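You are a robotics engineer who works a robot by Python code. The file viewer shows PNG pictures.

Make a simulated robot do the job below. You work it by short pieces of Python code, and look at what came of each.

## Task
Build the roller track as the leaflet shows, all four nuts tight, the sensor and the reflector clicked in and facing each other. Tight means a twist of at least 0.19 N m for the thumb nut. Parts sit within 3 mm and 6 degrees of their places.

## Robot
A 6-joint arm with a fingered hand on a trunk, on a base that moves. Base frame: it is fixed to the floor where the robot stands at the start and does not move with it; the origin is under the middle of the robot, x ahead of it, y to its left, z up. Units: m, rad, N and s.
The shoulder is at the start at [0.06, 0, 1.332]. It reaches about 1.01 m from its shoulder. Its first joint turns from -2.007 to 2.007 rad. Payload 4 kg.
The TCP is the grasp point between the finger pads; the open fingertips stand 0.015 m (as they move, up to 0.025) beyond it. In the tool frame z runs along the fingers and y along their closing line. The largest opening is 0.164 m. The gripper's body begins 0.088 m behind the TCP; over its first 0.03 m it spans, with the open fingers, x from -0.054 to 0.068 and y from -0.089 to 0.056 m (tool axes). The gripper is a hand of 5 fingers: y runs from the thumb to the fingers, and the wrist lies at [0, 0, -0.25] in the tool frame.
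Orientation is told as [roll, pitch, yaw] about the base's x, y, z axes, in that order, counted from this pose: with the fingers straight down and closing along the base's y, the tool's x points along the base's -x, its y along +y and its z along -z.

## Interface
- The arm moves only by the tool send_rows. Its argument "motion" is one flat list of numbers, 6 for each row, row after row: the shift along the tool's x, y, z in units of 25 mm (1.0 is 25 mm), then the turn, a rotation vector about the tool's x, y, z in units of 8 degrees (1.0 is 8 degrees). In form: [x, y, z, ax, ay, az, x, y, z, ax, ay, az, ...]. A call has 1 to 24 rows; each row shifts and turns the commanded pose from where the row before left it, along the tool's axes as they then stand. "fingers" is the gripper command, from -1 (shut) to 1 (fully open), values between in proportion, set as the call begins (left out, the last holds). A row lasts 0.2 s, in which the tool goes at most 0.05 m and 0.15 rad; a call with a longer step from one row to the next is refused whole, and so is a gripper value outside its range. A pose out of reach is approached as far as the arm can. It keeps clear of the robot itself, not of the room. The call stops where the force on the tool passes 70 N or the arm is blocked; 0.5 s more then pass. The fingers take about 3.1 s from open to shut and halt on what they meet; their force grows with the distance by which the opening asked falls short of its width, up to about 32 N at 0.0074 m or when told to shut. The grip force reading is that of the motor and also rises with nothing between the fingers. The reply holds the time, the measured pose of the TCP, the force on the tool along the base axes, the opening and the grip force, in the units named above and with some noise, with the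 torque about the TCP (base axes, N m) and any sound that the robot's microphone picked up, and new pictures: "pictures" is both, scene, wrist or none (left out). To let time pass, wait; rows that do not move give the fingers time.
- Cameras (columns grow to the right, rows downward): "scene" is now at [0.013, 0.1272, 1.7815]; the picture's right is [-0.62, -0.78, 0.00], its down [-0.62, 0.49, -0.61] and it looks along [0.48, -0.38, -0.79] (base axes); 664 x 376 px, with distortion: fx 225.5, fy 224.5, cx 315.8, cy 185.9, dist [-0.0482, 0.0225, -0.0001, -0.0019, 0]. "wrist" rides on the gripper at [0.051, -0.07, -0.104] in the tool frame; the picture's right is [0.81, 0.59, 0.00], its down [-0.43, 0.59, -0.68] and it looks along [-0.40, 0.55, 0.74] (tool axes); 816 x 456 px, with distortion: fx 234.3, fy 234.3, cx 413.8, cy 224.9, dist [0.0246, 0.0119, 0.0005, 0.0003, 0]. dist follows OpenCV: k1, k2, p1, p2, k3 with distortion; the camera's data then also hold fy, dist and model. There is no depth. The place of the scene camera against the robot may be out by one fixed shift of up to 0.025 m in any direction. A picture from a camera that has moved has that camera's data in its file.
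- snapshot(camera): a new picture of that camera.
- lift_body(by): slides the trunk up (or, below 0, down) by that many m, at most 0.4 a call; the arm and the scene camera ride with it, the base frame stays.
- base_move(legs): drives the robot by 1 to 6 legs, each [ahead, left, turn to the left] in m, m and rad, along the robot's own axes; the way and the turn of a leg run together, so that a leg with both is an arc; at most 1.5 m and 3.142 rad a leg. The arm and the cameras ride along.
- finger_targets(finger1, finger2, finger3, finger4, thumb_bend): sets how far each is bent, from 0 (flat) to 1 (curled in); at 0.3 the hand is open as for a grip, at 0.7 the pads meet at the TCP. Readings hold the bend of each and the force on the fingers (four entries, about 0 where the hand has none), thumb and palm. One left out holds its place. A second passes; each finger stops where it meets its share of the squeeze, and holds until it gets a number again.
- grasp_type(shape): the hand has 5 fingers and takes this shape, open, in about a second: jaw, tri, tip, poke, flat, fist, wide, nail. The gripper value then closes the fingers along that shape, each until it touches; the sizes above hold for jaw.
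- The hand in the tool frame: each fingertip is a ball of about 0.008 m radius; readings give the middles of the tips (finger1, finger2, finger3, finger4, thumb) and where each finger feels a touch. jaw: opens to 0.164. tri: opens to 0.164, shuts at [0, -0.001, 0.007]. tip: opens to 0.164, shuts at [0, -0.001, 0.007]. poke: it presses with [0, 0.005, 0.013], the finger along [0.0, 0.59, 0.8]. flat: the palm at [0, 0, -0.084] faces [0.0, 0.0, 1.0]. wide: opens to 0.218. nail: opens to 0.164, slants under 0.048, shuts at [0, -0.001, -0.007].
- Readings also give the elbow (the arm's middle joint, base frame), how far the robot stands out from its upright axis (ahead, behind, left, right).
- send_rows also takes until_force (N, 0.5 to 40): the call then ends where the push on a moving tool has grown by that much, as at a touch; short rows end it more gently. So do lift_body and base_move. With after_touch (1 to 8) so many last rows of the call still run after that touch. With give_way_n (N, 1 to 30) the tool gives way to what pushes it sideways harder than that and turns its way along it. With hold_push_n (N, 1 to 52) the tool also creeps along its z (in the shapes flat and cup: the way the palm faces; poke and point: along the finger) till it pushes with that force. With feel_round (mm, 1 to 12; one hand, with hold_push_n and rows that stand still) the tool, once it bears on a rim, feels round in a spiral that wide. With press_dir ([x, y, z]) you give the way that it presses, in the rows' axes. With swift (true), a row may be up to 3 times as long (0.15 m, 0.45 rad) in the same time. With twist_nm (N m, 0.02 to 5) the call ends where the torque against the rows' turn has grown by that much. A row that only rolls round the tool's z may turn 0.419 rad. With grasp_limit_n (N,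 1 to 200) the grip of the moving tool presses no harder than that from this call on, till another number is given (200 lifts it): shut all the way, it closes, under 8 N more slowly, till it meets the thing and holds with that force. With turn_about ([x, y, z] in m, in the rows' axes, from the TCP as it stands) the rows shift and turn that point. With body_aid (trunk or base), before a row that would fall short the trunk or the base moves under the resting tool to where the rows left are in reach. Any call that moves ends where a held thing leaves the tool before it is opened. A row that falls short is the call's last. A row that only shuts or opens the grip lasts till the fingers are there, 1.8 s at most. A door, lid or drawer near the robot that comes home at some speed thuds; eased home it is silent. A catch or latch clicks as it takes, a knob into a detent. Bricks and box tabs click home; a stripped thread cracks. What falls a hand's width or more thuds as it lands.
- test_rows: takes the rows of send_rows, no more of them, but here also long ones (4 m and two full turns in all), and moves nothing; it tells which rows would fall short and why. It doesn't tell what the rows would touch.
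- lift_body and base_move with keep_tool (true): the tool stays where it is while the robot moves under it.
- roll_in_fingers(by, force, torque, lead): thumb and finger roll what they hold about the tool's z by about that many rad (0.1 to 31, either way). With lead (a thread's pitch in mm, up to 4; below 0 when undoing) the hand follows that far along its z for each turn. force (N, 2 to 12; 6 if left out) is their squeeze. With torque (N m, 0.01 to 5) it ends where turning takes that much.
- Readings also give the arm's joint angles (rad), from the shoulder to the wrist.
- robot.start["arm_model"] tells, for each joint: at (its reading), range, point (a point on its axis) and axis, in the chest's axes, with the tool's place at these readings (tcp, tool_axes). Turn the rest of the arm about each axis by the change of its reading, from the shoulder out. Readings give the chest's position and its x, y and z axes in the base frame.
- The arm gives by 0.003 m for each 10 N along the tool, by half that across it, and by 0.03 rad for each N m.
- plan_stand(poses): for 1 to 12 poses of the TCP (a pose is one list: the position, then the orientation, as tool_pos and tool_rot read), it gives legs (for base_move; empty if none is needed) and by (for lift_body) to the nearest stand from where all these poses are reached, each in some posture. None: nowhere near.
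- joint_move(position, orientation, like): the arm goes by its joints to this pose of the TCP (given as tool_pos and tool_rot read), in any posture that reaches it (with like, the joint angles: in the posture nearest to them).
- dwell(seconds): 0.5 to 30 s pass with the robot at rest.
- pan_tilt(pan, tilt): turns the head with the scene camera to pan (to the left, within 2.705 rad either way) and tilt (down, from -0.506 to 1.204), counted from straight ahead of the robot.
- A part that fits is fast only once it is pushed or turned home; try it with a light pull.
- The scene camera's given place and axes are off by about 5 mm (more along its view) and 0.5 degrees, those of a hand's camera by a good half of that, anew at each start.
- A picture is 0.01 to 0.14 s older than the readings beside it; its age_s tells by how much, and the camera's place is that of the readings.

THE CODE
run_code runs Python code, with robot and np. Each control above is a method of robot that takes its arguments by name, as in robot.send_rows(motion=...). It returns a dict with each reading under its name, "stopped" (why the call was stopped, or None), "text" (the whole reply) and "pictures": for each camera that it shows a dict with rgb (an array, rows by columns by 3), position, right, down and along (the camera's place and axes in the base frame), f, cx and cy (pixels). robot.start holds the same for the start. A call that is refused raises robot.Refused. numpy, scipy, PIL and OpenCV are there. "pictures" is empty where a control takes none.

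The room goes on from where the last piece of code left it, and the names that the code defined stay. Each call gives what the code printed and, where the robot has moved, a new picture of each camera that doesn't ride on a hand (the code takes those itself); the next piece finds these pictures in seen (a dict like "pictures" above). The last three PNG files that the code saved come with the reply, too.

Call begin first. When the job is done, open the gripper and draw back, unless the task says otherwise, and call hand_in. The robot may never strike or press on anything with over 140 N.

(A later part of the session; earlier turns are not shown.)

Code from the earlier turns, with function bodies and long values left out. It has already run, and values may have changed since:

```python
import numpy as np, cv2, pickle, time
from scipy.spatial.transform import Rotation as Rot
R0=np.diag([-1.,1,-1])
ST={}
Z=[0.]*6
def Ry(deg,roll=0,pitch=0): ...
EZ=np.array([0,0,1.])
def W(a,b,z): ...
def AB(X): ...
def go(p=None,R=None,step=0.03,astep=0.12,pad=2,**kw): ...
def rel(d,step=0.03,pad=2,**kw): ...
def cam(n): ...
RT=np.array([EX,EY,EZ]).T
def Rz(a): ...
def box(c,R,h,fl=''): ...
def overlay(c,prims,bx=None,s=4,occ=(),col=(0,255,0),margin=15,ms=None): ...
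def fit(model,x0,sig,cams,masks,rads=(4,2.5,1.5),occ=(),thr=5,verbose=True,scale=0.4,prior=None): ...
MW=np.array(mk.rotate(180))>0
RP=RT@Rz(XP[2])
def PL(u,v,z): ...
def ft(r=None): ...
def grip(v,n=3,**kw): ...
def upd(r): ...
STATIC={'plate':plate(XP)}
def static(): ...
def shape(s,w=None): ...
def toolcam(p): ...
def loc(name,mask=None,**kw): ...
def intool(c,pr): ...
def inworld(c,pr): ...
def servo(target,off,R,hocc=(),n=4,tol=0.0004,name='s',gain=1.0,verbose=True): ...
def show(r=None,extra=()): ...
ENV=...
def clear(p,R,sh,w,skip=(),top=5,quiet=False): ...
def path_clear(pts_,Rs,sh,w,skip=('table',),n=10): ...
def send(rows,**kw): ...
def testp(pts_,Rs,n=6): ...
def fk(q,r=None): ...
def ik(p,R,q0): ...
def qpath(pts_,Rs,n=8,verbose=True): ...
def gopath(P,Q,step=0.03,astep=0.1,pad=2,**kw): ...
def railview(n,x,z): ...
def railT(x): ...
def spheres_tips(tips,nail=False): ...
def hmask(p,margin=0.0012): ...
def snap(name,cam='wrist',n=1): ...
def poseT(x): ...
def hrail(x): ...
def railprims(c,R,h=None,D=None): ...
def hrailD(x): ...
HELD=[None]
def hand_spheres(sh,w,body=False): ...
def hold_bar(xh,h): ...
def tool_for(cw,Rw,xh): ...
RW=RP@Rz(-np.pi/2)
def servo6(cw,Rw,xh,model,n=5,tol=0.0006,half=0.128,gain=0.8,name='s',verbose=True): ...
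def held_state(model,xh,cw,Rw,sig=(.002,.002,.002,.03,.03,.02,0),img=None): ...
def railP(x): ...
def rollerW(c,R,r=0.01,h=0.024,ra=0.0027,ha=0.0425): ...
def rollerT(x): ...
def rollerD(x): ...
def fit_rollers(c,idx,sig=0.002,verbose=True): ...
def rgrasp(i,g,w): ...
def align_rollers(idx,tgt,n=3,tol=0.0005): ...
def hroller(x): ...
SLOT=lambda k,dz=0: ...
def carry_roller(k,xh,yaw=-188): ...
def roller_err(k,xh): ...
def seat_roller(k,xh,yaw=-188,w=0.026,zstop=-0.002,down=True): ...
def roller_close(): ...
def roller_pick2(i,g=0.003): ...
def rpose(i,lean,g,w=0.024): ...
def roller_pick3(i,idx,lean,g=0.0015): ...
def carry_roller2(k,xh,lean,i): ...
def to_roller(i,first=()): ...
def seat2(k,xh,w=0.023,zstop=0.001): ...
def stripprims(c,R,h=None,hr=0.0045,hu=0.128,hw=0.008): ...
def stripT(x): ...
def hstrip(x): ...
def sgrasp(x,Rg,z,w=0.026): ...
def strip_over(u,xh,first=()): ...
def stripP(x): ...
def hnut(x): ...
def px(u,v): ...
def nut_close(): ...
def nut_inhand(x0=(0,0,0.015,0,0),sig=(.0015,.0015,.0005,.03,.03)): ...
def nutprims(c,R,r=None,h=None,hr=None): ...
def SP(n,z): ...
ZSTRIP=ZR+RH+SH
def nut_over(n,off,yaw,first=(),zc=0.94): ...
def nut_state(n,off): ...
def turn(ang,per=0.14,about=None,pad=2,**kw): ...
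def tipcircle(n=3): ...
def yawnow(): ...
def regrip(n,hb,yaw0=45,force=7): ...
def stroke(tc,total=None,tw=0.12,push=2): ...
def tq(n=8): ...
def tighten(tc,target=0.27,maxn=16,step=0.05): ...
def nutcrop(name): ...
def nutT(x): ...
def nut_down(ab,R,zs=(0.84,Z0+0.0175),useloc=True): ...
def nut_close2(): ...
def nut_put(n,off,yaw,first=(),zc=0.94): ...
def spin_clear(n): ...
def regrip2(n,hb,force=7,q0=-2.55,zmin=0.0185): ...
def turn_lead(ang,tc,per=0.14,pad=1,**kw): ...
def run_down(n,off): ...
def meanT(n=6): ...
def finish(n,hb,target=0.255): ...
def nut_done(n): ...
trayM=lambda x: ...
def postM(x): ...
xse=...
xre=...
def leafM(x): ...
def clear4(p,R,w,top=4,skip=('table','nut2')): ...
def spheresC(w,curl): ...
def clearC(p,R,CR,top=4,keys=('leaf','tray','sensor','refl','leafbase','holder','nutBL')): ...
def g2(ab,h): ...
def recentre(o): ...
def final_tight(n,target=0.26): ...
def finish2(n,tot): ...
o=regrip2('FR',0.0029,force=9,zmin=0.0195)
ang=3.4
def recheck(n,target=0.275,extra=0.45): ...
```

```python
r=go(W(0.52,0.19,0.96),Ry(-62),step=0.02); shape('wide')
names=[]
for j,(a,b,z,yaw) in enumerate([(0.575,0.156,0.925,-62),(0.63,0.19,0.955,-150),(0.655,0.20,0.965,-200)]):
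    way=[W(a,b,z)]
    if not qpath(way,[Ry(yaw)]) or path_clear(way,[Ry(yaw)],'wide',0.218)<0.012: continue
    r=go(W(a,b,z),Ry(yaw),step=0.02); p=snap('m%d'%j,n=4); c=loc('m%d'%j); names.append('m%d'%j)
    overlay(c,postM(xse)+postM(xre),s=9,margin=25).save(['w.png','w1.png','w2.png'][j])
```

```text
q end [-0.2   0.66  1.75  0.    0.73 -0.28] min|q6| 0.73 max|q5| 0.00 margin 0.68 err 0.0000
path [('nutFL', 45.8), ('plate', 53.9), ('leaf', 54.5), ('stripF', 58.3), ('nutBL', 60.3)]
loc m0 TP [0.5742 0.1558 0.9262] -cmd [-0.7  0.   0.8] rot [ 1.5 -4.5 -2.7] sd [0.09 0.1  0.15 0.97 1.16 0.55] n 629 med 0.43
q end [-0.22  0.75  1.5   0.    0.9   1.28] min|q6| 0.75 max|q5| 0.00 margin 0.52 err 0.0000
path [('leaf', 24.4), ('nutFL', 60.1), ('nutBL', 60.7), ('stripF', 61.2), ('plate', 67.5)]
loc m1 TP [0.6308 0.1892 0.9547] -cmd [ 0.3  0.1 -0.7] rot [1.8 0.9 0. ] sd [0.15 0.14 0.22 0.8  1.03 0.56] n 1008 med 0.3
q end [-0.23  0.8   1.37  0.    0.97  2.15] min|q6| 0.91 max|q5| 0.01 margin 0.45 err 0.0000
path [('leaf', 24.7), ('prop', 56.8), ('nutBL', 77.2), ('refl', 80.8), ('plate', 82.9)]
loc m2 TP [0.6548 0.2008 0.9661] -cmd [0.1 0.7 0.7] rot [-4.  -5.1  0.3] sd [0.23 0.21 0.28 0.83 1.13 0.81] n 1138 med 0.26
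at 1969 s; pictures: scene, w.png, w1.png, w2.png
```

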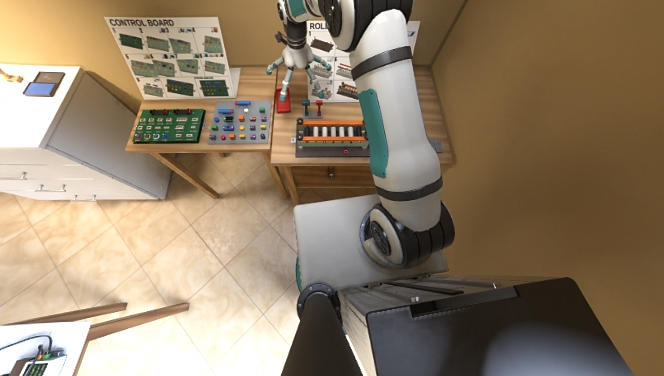

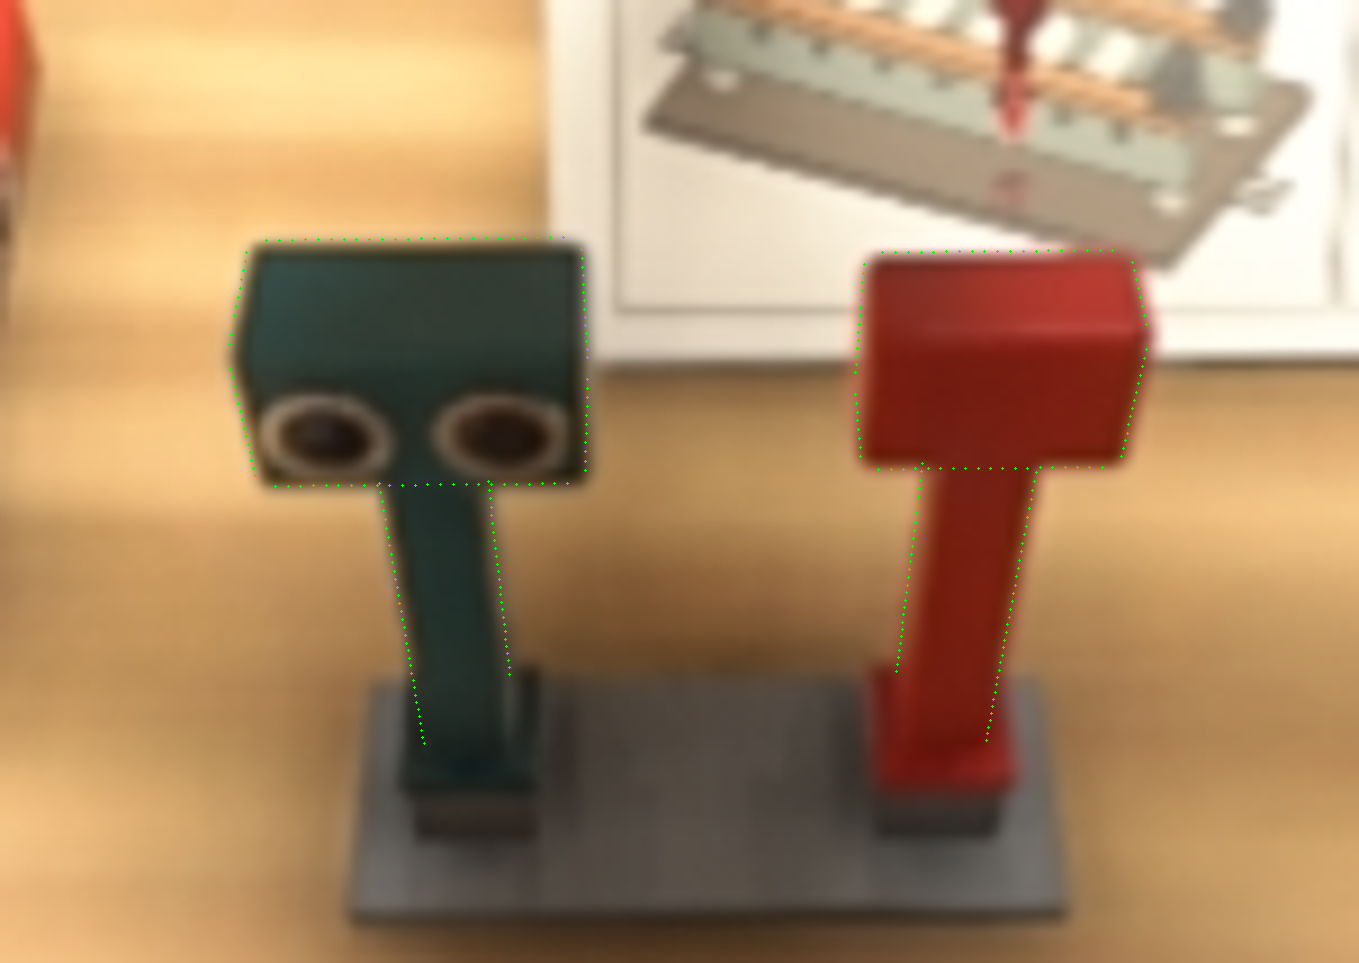

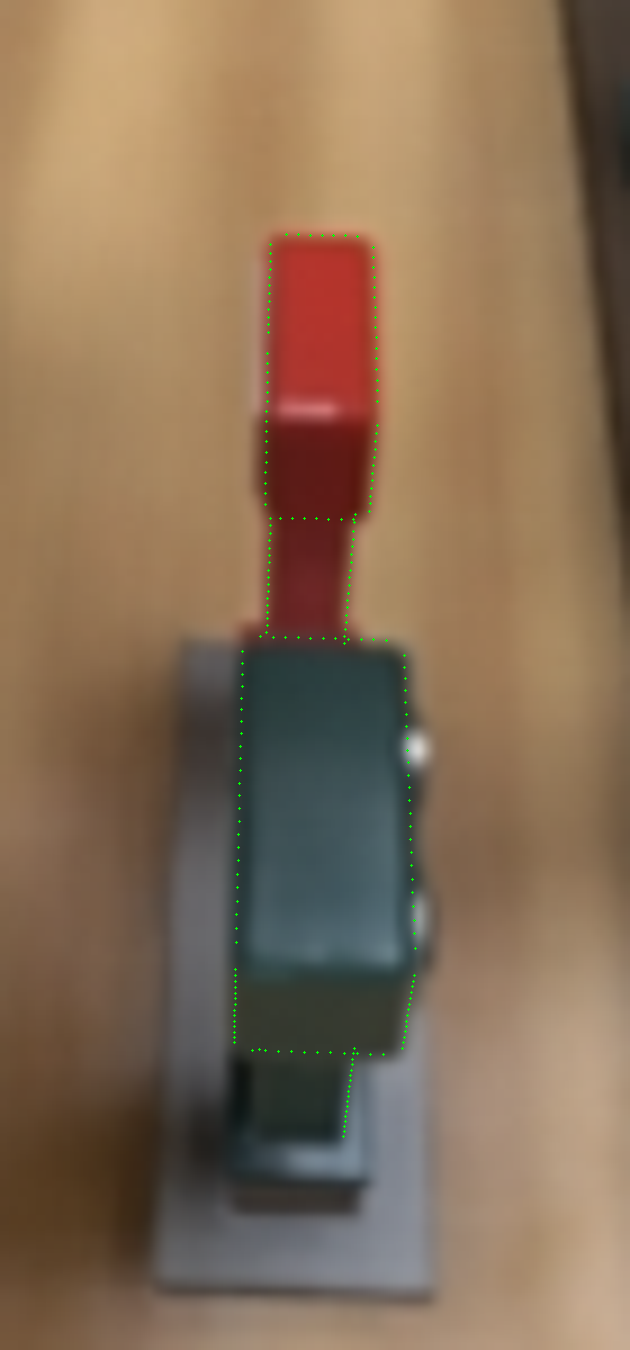

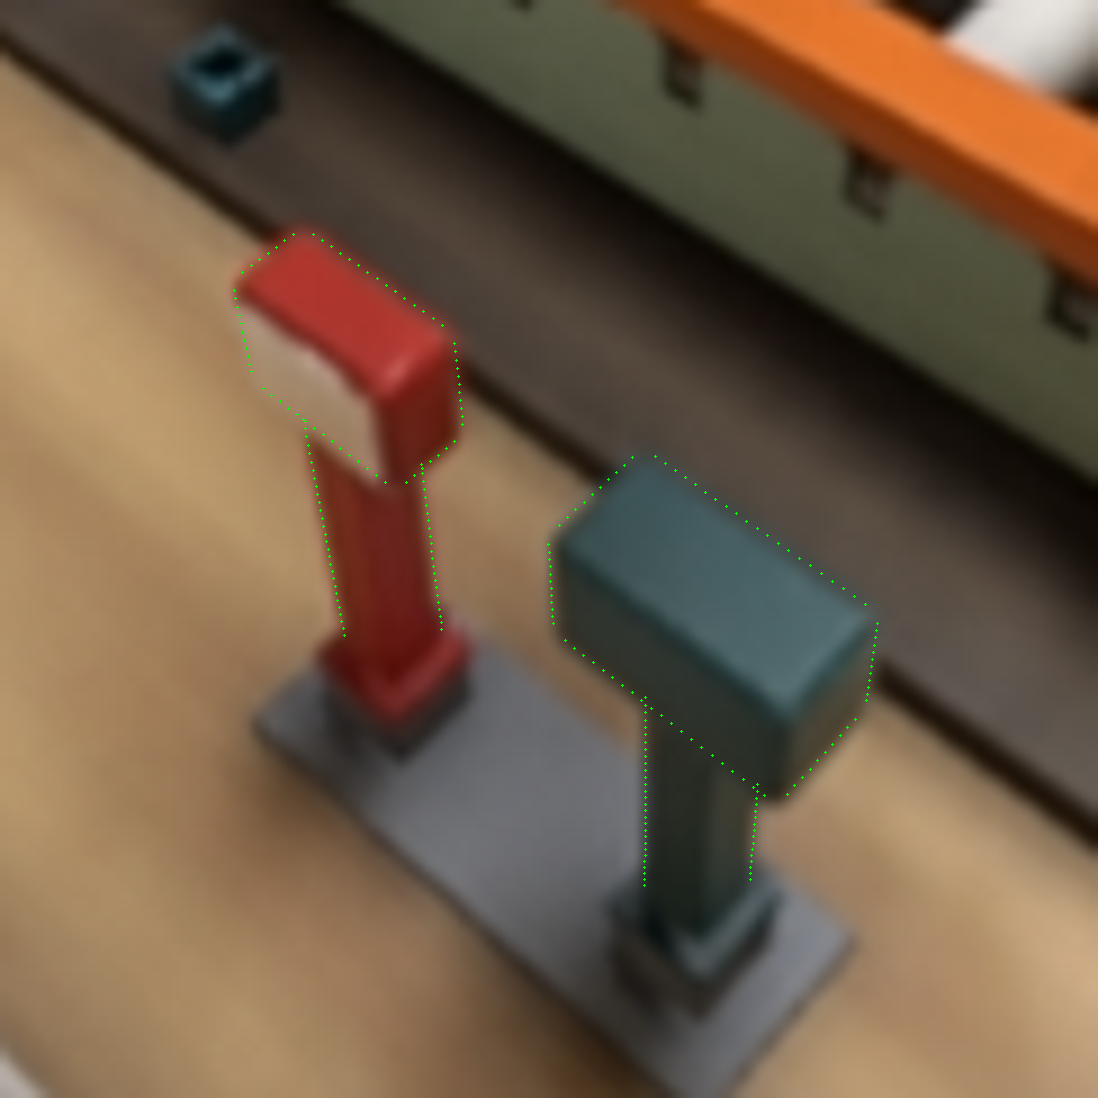

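```python
cs=[cam(n) for n in ['k0','k1','k2','m0','m1','m2']]; ms=[MW]*6
def postprims(c,R,D,peg=0.0,pw=0.0033):
    ha,hb,z0,z1,sh,ch,ct=D; P=lambda z: c+R[:,2]*z
    pr=[box(P((z0+z1)/2),R,[ha,hb,(z1-z0)/2],'s'),box(P((ct+z0)/2),R,[sh,sh,(z0-ct)/2],'sTb'),box(P(ct/2),R,[ch,ch,ct/2],'')]
    if peg: pr.append(box(P(-peg/2),R,[pw,pw,peg/2],'sT'))
    return pr
def postW(x): 
    return postprims(W(x[0],x[1],x[2]),RT@Rz(x[3]),x[4:11])+[box(W(x[0],x[1],(x[2]+0.803)/2),RT,[x[11],x[11],(x[2]-0.803)/2],'sT')]
sg=[.001,.001,.002,.02,.001,.001,.002,.002,.0005,.001,.001,.001]
xse=fit(postW,[0.6233,0.1825,0.8135,0,0.0073,0.0153,0.058,0.076,0.0045,0.007,0.003,0.0066],sg,cs,ms,rads=(3,2,1.5),thr=4)
xre=fit(postW,[0.6235,0.1286,0.8135,0,0.0053,0.0122,0.058,0.076,0.0045,0.007,0.003,0.0066],sg,cs,ms,rads=(3,2,1.5),thr=4,occ=postW(xse))
for j in range(3): overlay(cs[[3,1,5][j]],postW(xse)+postW(xre),s=9,margin=15).save(['w.png','w1.png','w2.png'][j])
print([ (AB(q[1]),q[3]) for q in STATIC['plate']])
```

```text
fit [0.6235 0.1824 0.8158 0.0026 0.0075 0.0153 0.0552 0.0729 0.0046 0.0078 0.0031 0.007 ] sd(mm) [0.04 0.04 0.31 3.98 0.06 0.06 0.34 0.33 0.04 0.07 0.37 0.07] n 885 med 0.22
fit [0.6237 0.1283 0.8161 0.0059 0.0056 0.0123 0.0547 0.0725 0.0047 0.0077 0.002  0.007 ] sd(mm) [0.04 0.05 0.37 5.19 0.06 0.07 0.41 0.39 0.03 0.09 0.41 0.08] n 719 med 0.2
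[(array([0.4973, 0.0745, 0.8051]), array([0.0798, 0.1498, 0.0042])), (array([ 0.4617, -0.0537,  0.8445]), array([0.0038, 0.0352])), (array([0.4608, 0.2025, 0.8445]), array([0.0038, 0.0352])), (array([ 0.5337, -0.0534,  0.8445]), array([0.0038, 0.0352])), (array([0.5328, 0.2027, 0.8445]), array([0.0038, 0.0352])), (array([0.4304, 0.0232, 0.8157]), array([0.0067, 0.0067, 0.0064])), (array([0.5645, 0.0237, 0.8157]), array([0.0067, 0.0067, 0.0064])), (array([ 0.4978, -0.0859,  0.8018]), array([0.0113, 0.0106, 0.0009])), (array([0.4967, 0.235 , 0.8018]), array([0.0113, 0.0106, 0.0009]))]
at 1969 s; pictures: w.png, w1.png, w2.png
```

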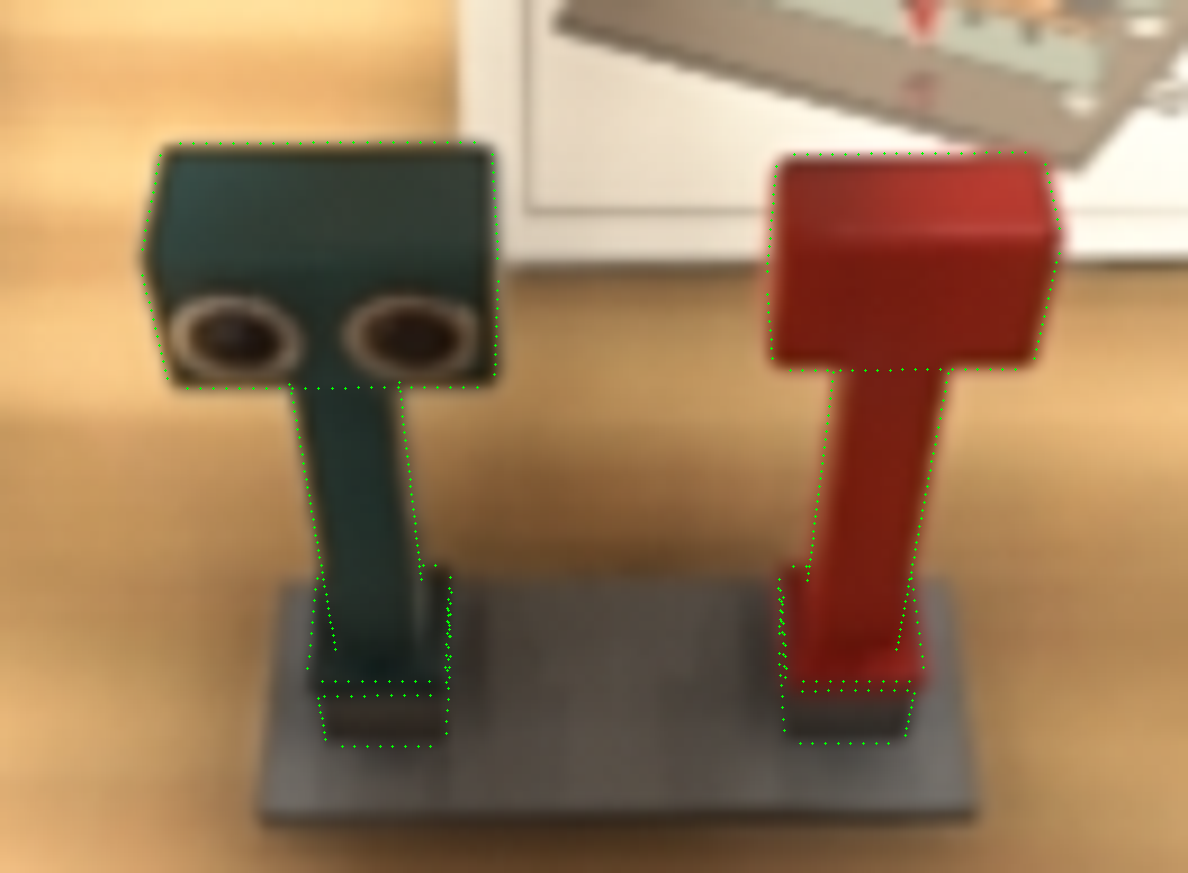

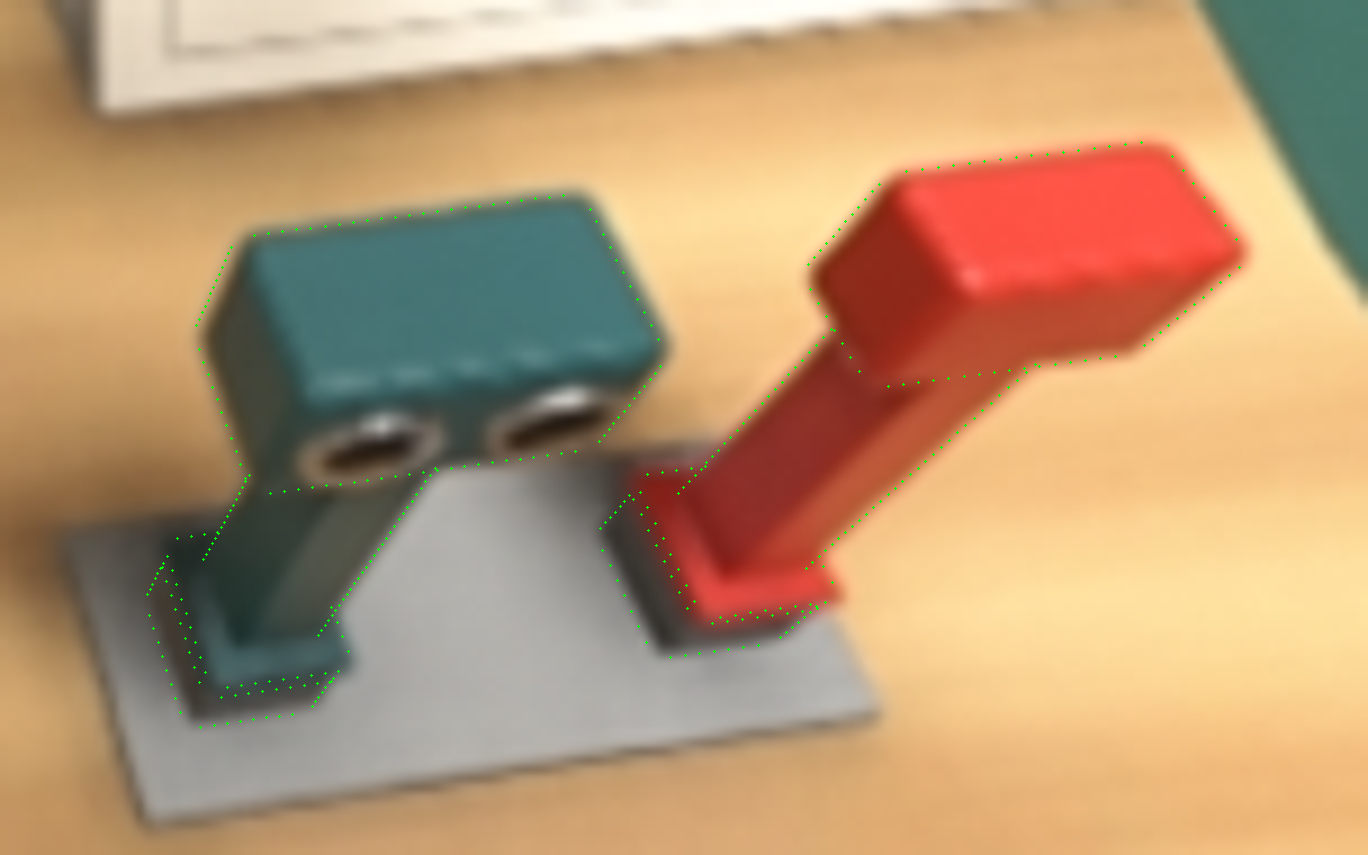

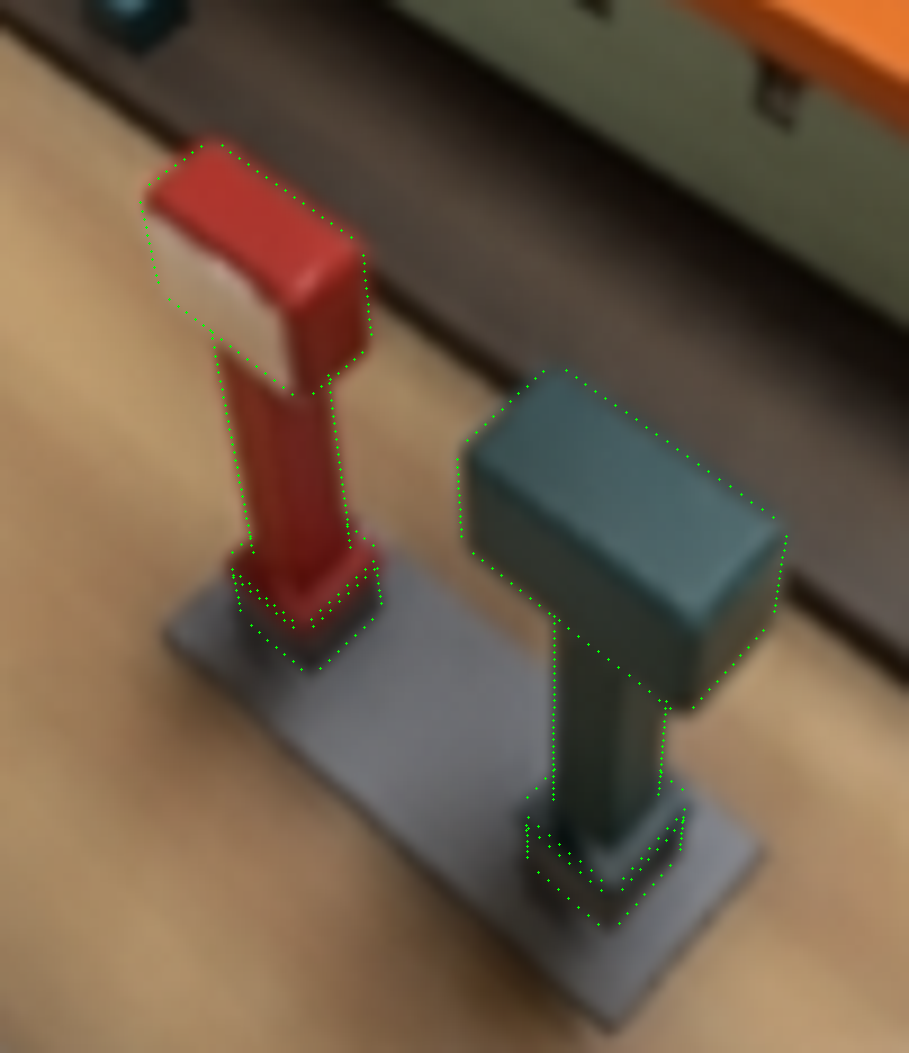

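```python
DS=np.array([0.0074,0.0153,0.0551,0.0729,0.0046,0.0078,0.0028]); DR=np.array([0.0055,0.0123,0.0551,0.0727,0.0046,0.0078,0.0028]); ZH=0.8159; ZK=0.8221
CS=W(xse[0],xse[1],ZH); CRf=W(xre[0],xre[1],ZH)
ENV['sensor']=postprims(CS,RT,DS); ENV['refl']=postprims(CRf,RT,DR)
SOCK={'S':PL(0.067,-0.0511,ZK),'R':PL(-0.067,-0.0511,ZK)}; print({k:AB(v) for k,v in SOCK.items()})
Rg=Ry(-98)
def pgrasp(c,w,dz=0): return c+EZ*(0.0715+dz)+Rg[:,1]*(0.096*(0.008+w/2))
r=go(W(0.60,0.19,0.96),Ry(-130),step=0.02); r=go(W(0.60,0.19,0.95),Rg,step=0.02)
shape('tip',0.028); ft()
clear(pgrasp(CS,0.028),Rg,'tip',0.028); clear(pgrasp(SOCK['S'],0.015),Rg,'tip',0.015); clear(pgrasp(SOCK['R'],0.011),Rg,'tip',0.011)
way=[pgrasp(CS,0.028,0.05),pgrasp(CS,0.028,0.028)]
if qpath(way,[Rg]*2) and path_clear(way,[Rg]*2,'tip',0.028)>0.005:
    r=gopath(way,[Rg]*2,step=0.012); show(r)
    c=servo(pgrasp(CS,0.028,0.026),np.zeros(3),Rg,(),n=3,tol=0.0007,gain=0.7)
    overlay(c,ENV['sensor']+ENV['refl']+static(),bx=(200,120,620,420),s=3.5).save('w1.png')
```

```text
{'S': array([0.5644, 0.0237, 0.8221]), 'R': array([0.4304, 0.0232, 0.8221])}
tip w 0.0283 bend [0.08, 0.63, 0.63, 0.0, 0.63] [[109.0, -35.6, -6.9], [12.5, 16.1, 5.5], [-13.0, 17.8, 6.6], [-113.0, -36.6, -10.8], [-0.1, -22.1, 6.3]]
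clear [('sensor', np.float64(4.5)), ('refl', np.float64(23.3)), ('nutBL', np.float64(37.2)), ('stripB', np.float64(45.7)), ('plate', np.float64(47.6))]
clear [('stripB', np.float64(10.4)), ('railB', np.float64(18.7)), ('nutBR', np.float64(21.7)), ('slot4', np.float64(29.2)), ('slot5', np.float64(29.5))]
clear [('stripF', np.float64(11.4)), ('railF', np.float64(19.3)), ('slot5', np.float64(26.9)), ('slot4', np.float64(27.0)), ('nutFR', np.float64(41.4))]
q end [-0.22  0.8   1.52  0.    0.82  0.36] min|q6| 0.82 max|q5| 0.00 margin 0.56 err 0.0000
path [('sensor', 15.2), ('refl', 29.7), ('nutBL', 52.8), ('plate', 63.0), ('stripB', 63.6)]
t=1980.6 ab=[0.6255 0.1822 0.9176] cmd=[0.6256 0.1823 0.9159] rpy=[  0.   -0.1 -98.3] F=[ 0.3  0.2 -0.2] T=[-0.04 -0.01  0.03] w=0.0283 g=0.0
 servo err mm [-0.45 -0.07 -3.49] rot mrad [2.8 0.1 8. ] reading-vision [-0.5 -0.3  0.7]
at 1981 s; pictures: scene, w1.png
```

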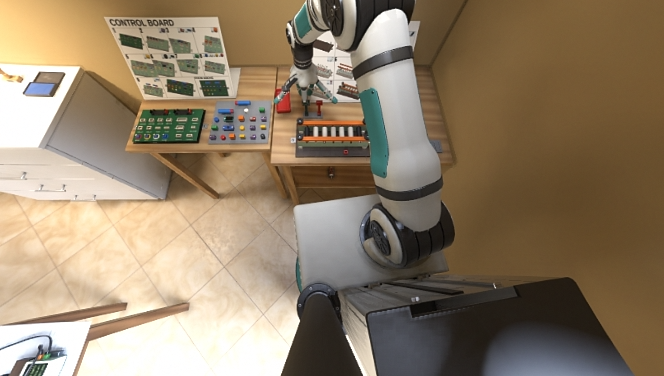

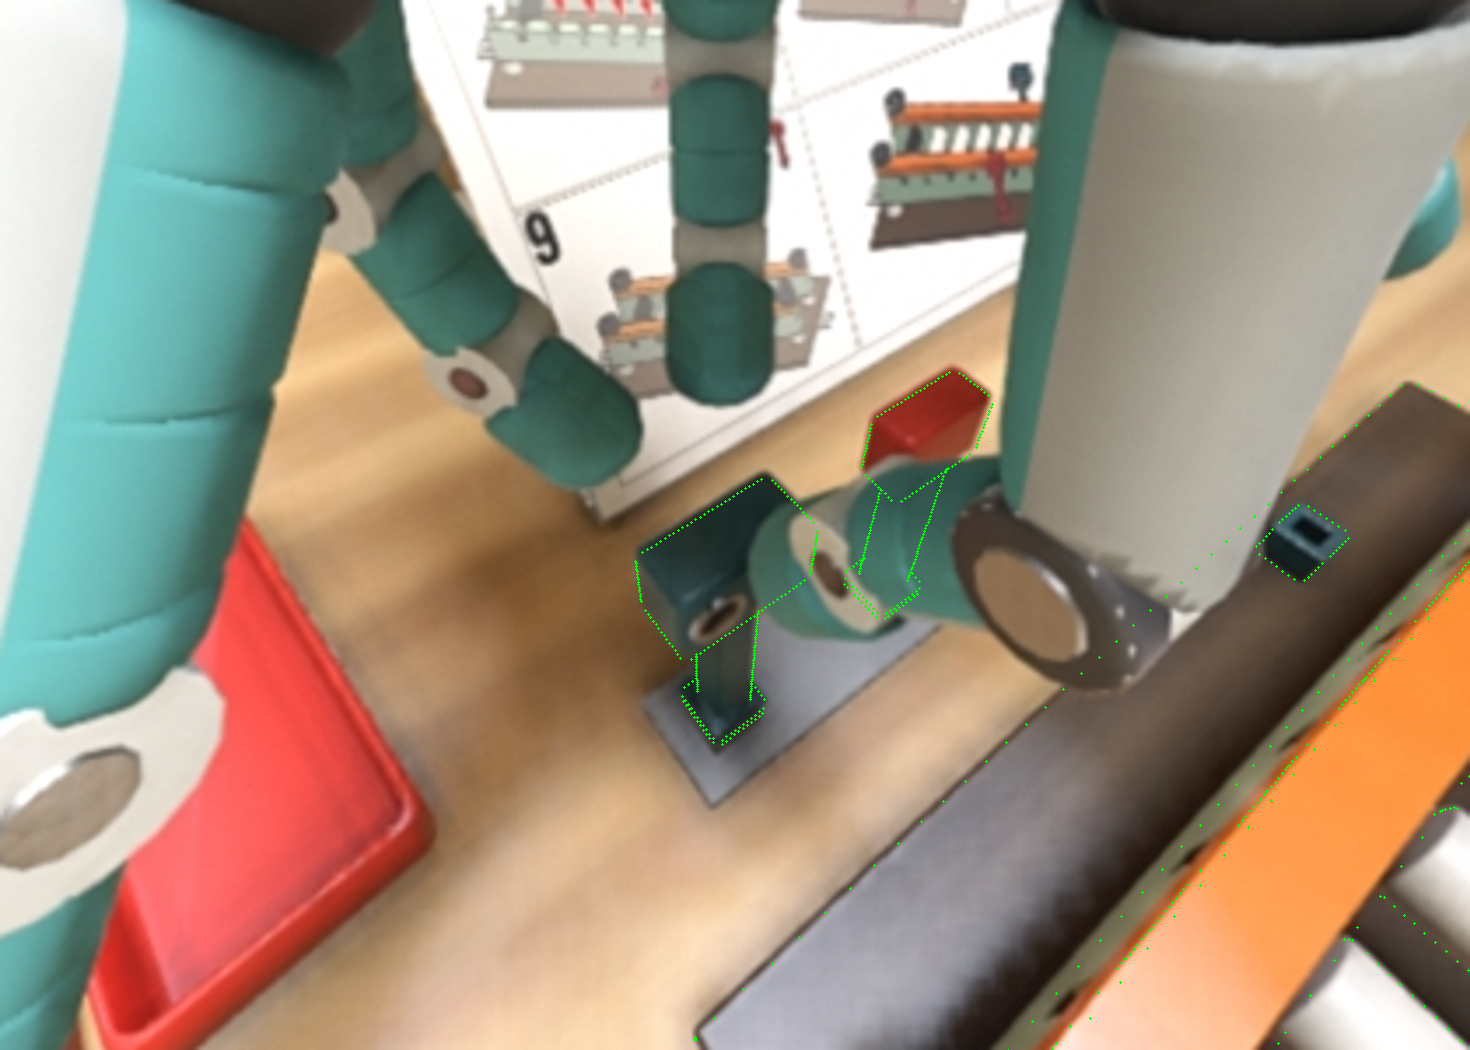

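```python
r=go(pgrasp(CS,0.028),Rg,step=0.002,until_force=2); show(r)
if not r['stopped']:
    c=servo(pgrasp(CS,0.018),np.zeros(3),Rg,intool(cam('s'),ENV['sensor']),n=3,tol=0.0006,gain=0.7)
    x0=np.r_[c['TR'].T@(CS-c['TP']),Rot.from_matrix(c['TR'].T@(RT@Rz(-np.pi/2))@R0.T).as_rotvec()]; print(x0)
    r=grip(-1,n=8,grasp_limit_n=14); show(r,['finger forces','touch','fingertips'])
    def hpost(D): return lambda x: postprims(np.array(x[:3]),poseT(x)[1]@Rz(np.pi/2),D)
    p=snap('g',n=3); t=toolcam(p)
    xh=fit(hpost(DS),x0,[.001,.001,.0004,.01,.01,.02],[t],[hmask(p)],thr=3,rads=(3,2,1.5))
    overlay(t,hpost(DS)(xh),bx=(350,200,470,340),s=8).save('w1.png')
```

```text
t=1984.2 ab=[0.6253 0.1825 0.8858] cmd=[0.6255 0.1824 0.8873] rpy=[  0.   -0.1 -98.3] F=[-0.6 -0.2  0.2] T=[ 0.04 -0.    0.  ] w=0.0283 g=0.1
 servo err mm [ 0.18 -0.17  2.01] rot mrad [ 2.7 -1.1  3.1] reading-vision [ 0.4 -0.   0.4]
[ 0.     -0.0014  0.0695 -0.0011  0.0027 -0.0031]
t=1986.4 ab=[0.6253 0.1826 0.886 ] cmd=[0.6249 0.1826 0.8854] rpy=[  0.   -0.1 -98.3] F=[-0.2 -0.1  0.2] T=[-0.01 -0.01  0.01] w=0.0169 g=14.6 | finger forces: [0.1, 6.6, 5.9, 0.0, 12.5, 0.0] | fingertips: [[0.0908, -0.0293, 0.0037], [0.0082, 0.0119, 0.0061], [-0.0081, 0.0114, 0.005], [-0.0965, -0.0307, 0.0017], [-0.0001, -0.0151, 0.0055]] | touch: [None, [0.0082, 0.0061, 0.0061], [-0.008, 0.0063, 0.0055], None, [0.0004, -0.0103, 0.0054]]
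fit [-0.0007 -0.0012  0.0689  0.0004  0.0004 -0.0094] sd(mm) [ 0.14  0.17  0.32  3.23  3.   10.7 ] n 120 med 0.25
at 1986 s; pictures: scene, w1.png
```

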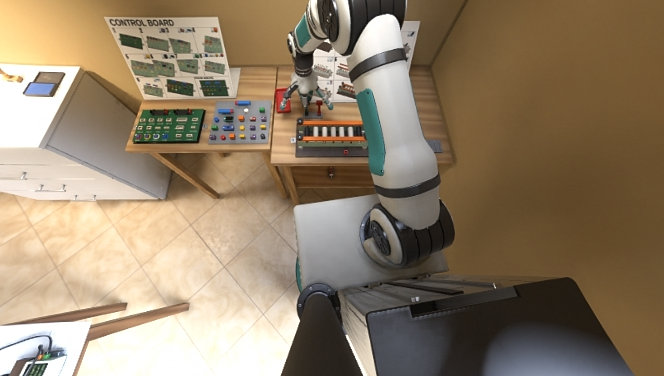

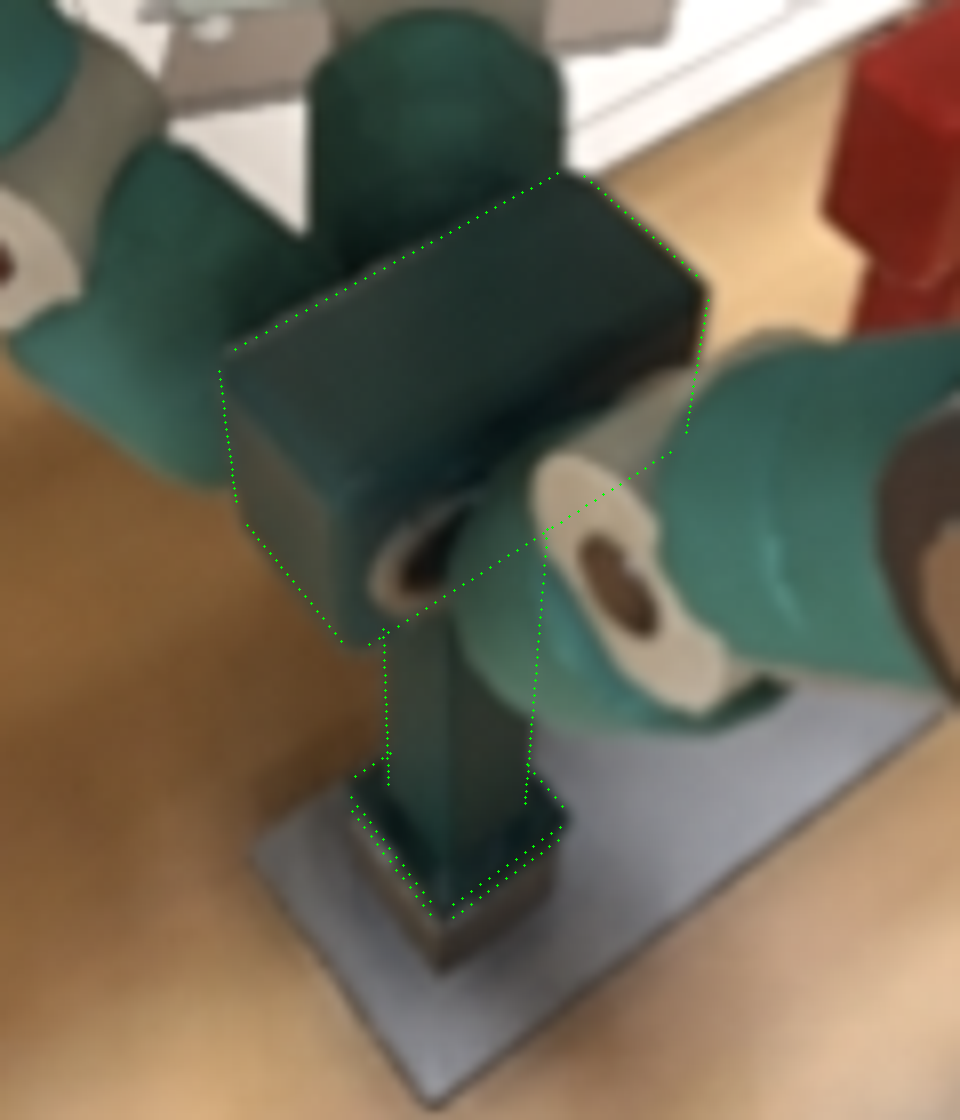

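```python
r=rel(EZ*0.018,step=0.0015,until_force=5,pad=3); show(r,['finger forces'])
if not r['stopped']:
    r=rel(EZ*0.02,step=0.005,pad=3); show(r,['finger forces'])
    p=snap('g',n=4); t=toolcam(p)
    xh=fit(hpost(DS),xh,[.001,.001,.0004,.02,.02,.02],[t],[hmask(p)],thr=3,rads=(3,2,1.5))
    overlay(t,postprims(xh[:3],poseT(xh)[1]@Rz(np.pi/2),DS,peg=0.012),bx=(350,200,470,360),s=8).save('w1.png')
```

```text
t=1990.0 ab=[0.625  0.1802 0.9037] cmd=[0.6249 0.1824 0.9034] rpy=[  0.   -0.1 -98.3] F=[-0.4 -0.   0.1] T=[-0.02 -0.01  0.01] w=0.0169 g=13.5 | finger forces: [0.0, 7.1, 6.8, 0.1, 13.9, 0.1]
t=1991.7 ab=[0.6251 0.1811 0.924 ] cmd=[0.6249 0.1823 0.9235] rpy=[  0.   -0.1 -98.3] F=[ 0.1 -0.1 -0.3] T=[-0.    0.01  0.01] w=0.0167 g=14.9 | finger forces: [0.0, 7.3, 7.2, 0.0, 14.3, 0.0]
fit [ 0.     -0.0014  0.0685 -0.0073  0.0064 -0.0114] sd(mm) [0.13 0.18 0.3  3.3  2.69 9.79] n 124 med 0.23
at 1992 s; pictures: scene, w1.png
```

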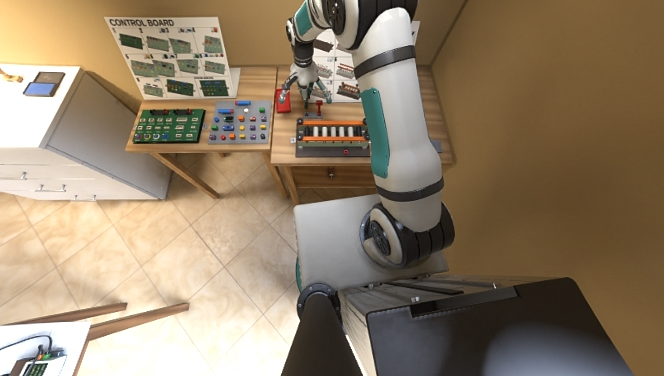

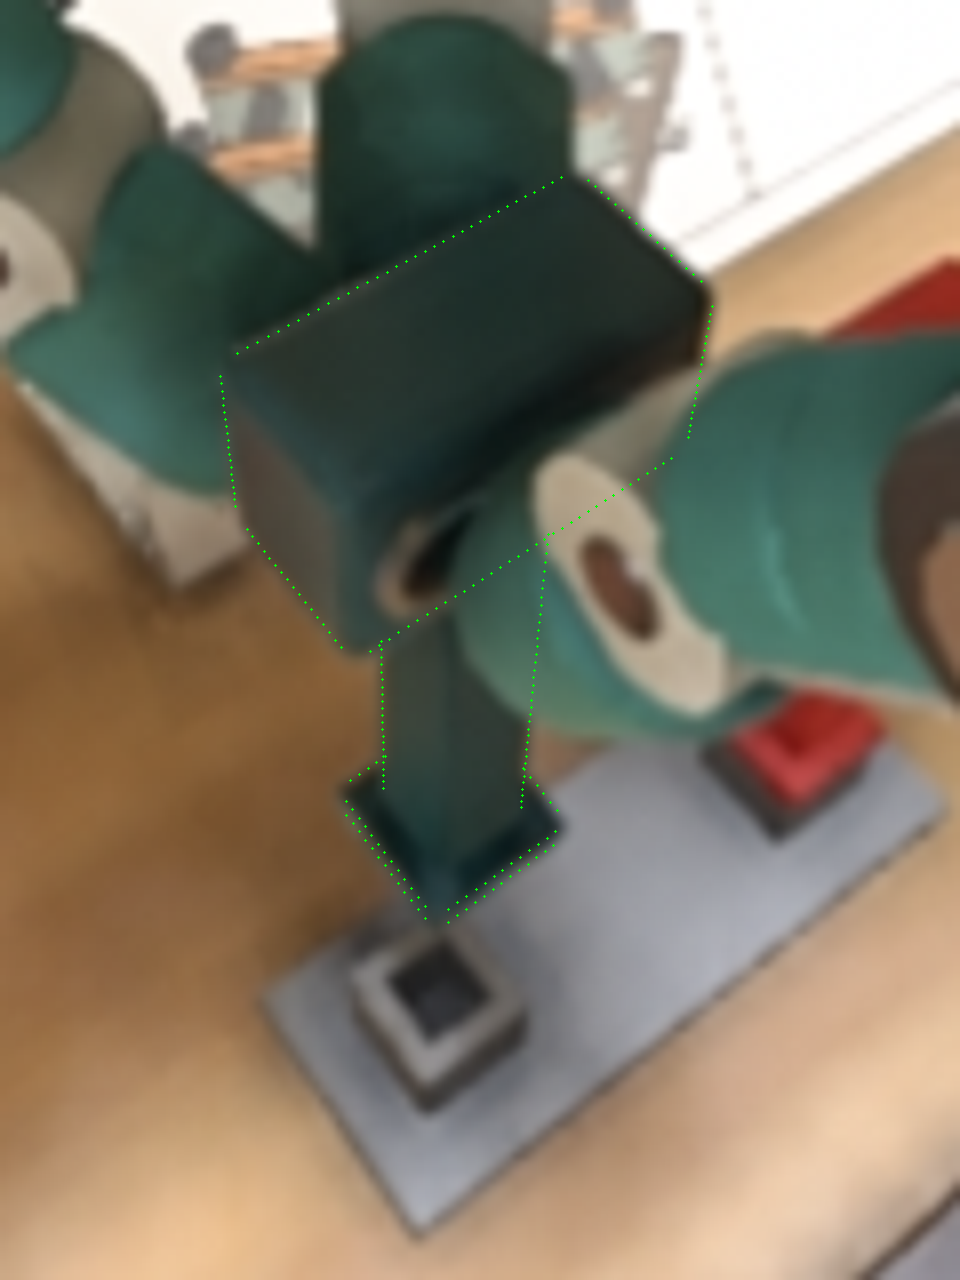

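```python
ENV.pop('sensor')
def hold_post(xh):
    c,Rh=poseT(xh); HELD[0]=(np.array([c+Rh[:,2]*z for z in np.linspace(-0.007,0.05,12)]),np.r_[0.005,0.009,0.011,[0.007]*9])
def post_over(key,xh,D,first):
    hold_post(xh); cw=SOCK[key]+EZ*0.016; pt,Rt_=tool_for(cw+EZ*0.004,RW,xh)
    way=[w for w,_ in first]+[np.r_[pt[:2],0.99],pt]; Rs=[q for _,q in first]+[Rt_,Rt_]
    if not(qpath(way,Rs) and path_clear(way,Rs,'now',0)>0.003): return None
    r=gopath(way,Rs,step=0.015,astep=0.06); show(r,['finger forces'])
    if r['stopped']: return None
    p=snap('g',n=4); t=toolcam(p); x0=xh.copy()
    x=fit(hpost(D),x0,[.0006,.0006,.0002,.01,.01,.01],[t],[hmask(p)],thr=3,rads=(2,1.5))
    c=servo6(cw,RW,x,hpost(D),n=3,tol=0.0005,half=0.03)
    overlay(c,static()+inworld(c,hpost(D)(x)),bx=(330,200,490,380),s=7).save('w1.png')
    h=HELD[0]; HELD[0]=None; clear(*tool_for(SOCK[key],RW,x),'now',0); HELD[0]=h
    return x
xh[2]=0.069
p0=ST['cp'].copy()
xh2=post_over('S',xh,DS,[(np.r_[p0[:2],0.95],Rg),(W(0.59,0.17,0.99),Rg)])
```

```text
q end [ 0.03  0.61  1.88 -0.01  0.65  0.13] min|q6| 0.65 max|q5| 0.01 margin 0.53 err 0.0000
path [('plate', 8.0), ('stripB', 12.0), ('railB', 12.0), ('nutBR', 13.1), ('slot4', 17.7)]
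t=1996.7 ab=[0.5654 0.0248 0.9117] cmd=[0.566  0.0244 0.9113] rpy=[ -0.4  -0.3 -98.3] F=[ 0.1 -0.1 -0.1] T=[ 0.01  0.   -0.01] w=0.0167 g=13.5 | finger forces: [0.1, 7.7, 7.5, 0.0, 15.4, 0.1]
fit [ 0.0002 -0.0015  0.0689 -0.0065  0.0108 -0.0182] sd(mm) [0.14 0.17 0.19 3.49 2.97 8.09] n 121 med 0.3
 ends err mm [ 0.1 -0.9 -4.8] [-0.6 -0.9 -4.5] rot mrad [ -4.5   0.3 -12.3]
 ends err mm [ 0.1 -0.5 -0.8] [-0.1 -0.5 -0.6] rot mrad [-2.8 -1.1 -3.6]
clear [('nutBR', np.float64(-6.6)), ('plate', np.float64(2.1)), ('stripB', np.float64(6.9)), ('railB', np.float64(15.9)), ('slot2', np.float64(21.4))]
at 1998 s; pictures: scene, w1.png
```

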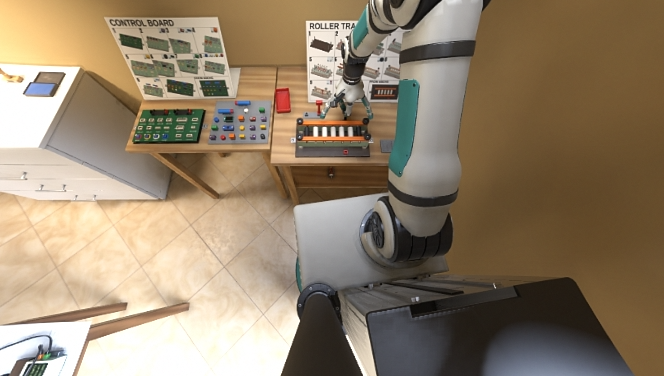

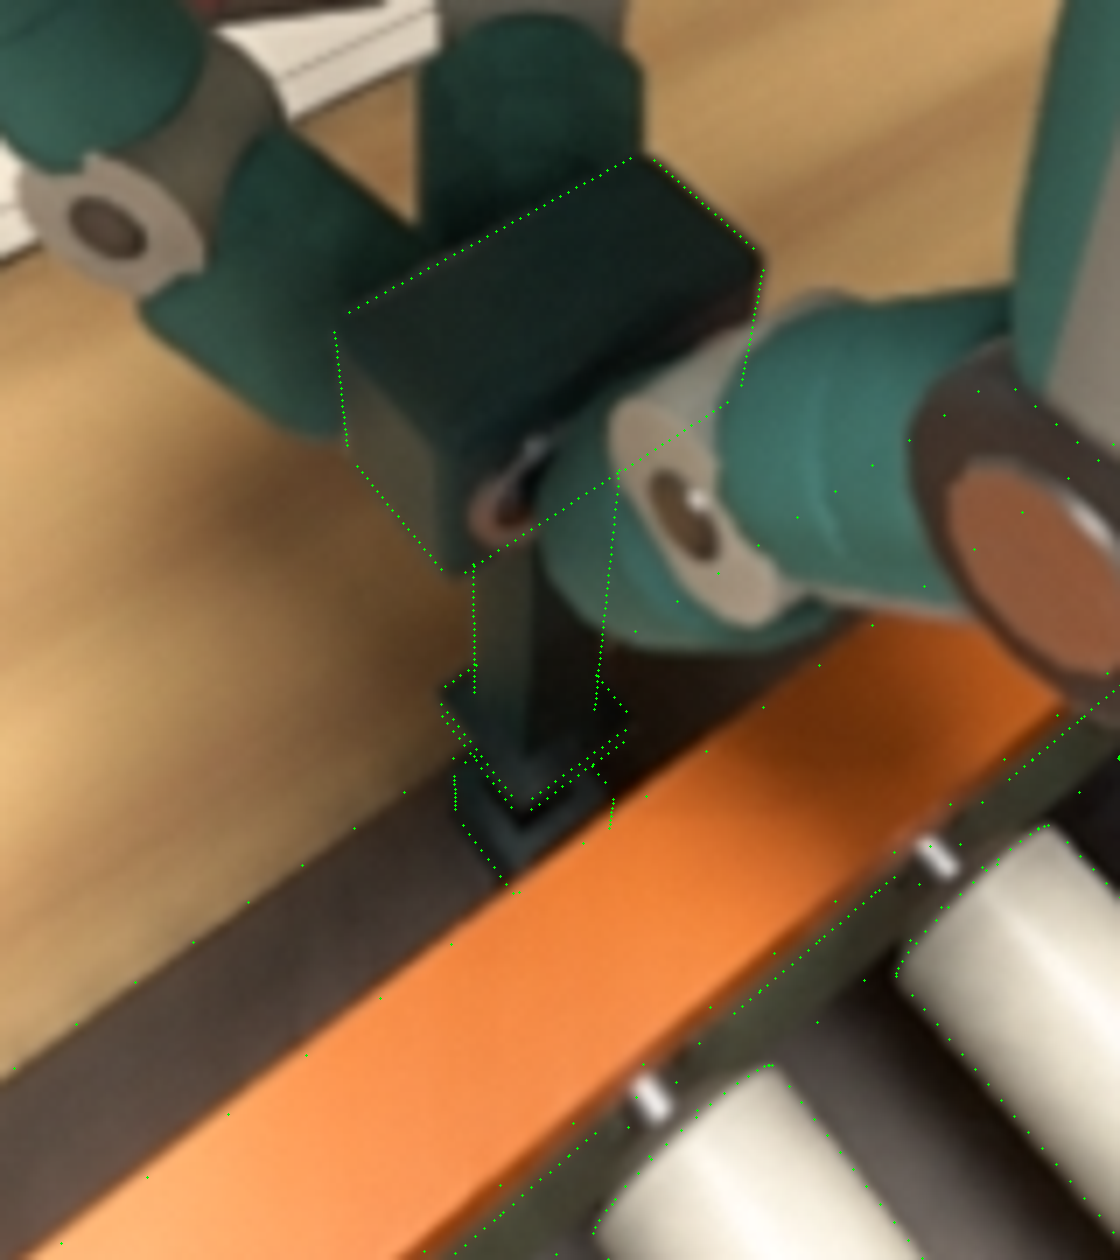

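```python
r=upd(robot.finger_targets(finger1=0.0,finger4=0.0)); send([Z]*8); ft(); show(ST['r'],['finger forces'])
p=snap('g',n=4); t=toolcam(p)
xh2=fit(hpost(DS),xh2,[.0006,.0006,.0002,.01,.01,.01],[t],[hmask(p)],thr=3,rads=(2,1.5))
h=HELD[0]; HELD[0]=None; clear(*tool_for(SOCK['S'],RW,xh2),'now',0); HELD[0]=h
# refine socket places from the clear views
def sockM(key): return lambda x: [box(SOCK[key]+W(x[0],x[1],-0.0064+x[2]/2),RP,[x[3],x[3],0.0064+x[2]/2],''),box(SOCK[key]+W(x[0],x[1],x[2]-0.002),RP,[x[4],x[4],0.002],'Hbz')]
for key,nms in (('S',['m0','m1','m2','u0','u1','k0']),('R',['v0','v1','v2','v'])):
    cs=[cam(n) for n in nms]
    try:
        x=fit(sockM(key),[0,0,0,0.0067,0.004],[.001,.001,.001,.0005,.0005],cs,[hmask(c) for c in cs],thr=3,rads=(2,1.5),occ=STATIC['railB']+STATIC['stripB'] if key=='S' else ())
    except Exception as e: print(key,e)
```

```text
fingers w 0.0957 bend [0.1, 0.67, 0.68, 0.14, 0.66] [[108.6, -35.5, -8.2], [9.6, 11.0, 6.3], [-8.8, 11.2, 5.7], [-104.1, -34.7, -4.9], [-0.1, -15.1, 5.5]]
t=2000.3 ab=[0.566  0.0249 0.909 ] cmd=[0.5664 0.0245 0.9076] rpy=[ -0.5  -0.4 -98.8] F=[ 0.1 -0.2 -0.2] T=[-0.01 -0.02  0.02] w=0.0957 g=15.7 | finger forces: [0.0, 7.6, 7.8, 0.0, 15.3, 0.0]
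fit [ 0.     -0.0013  0.0688 -0.0091  0.0099 -0.0205] sd(mm) [0.14 0.16 0.19 3.4  2.89 7.95] n 121 med 0.24
clear [('nutBR', np.float64(9.9)), ('stripB', np.float64(9.9)), ('railB', np.float64(17.9)), ('plate', np.float64(20.4)), ('slot4', np.float64(28.2))]
fit [-0.0001  0.0005 -0.0008  0.0069  0.0039] sd(mm) [0.09 0.09 0.14 0.07 0.1 ] n 195 med 0.23
fit [ 0.0002  0.0006 -0.0014  0.0068  0.0041] sd(mm) [0.05 0.05 0.17 0.03 0.07] n 290 med 0.21
at 2000 s; pictures: scene
```

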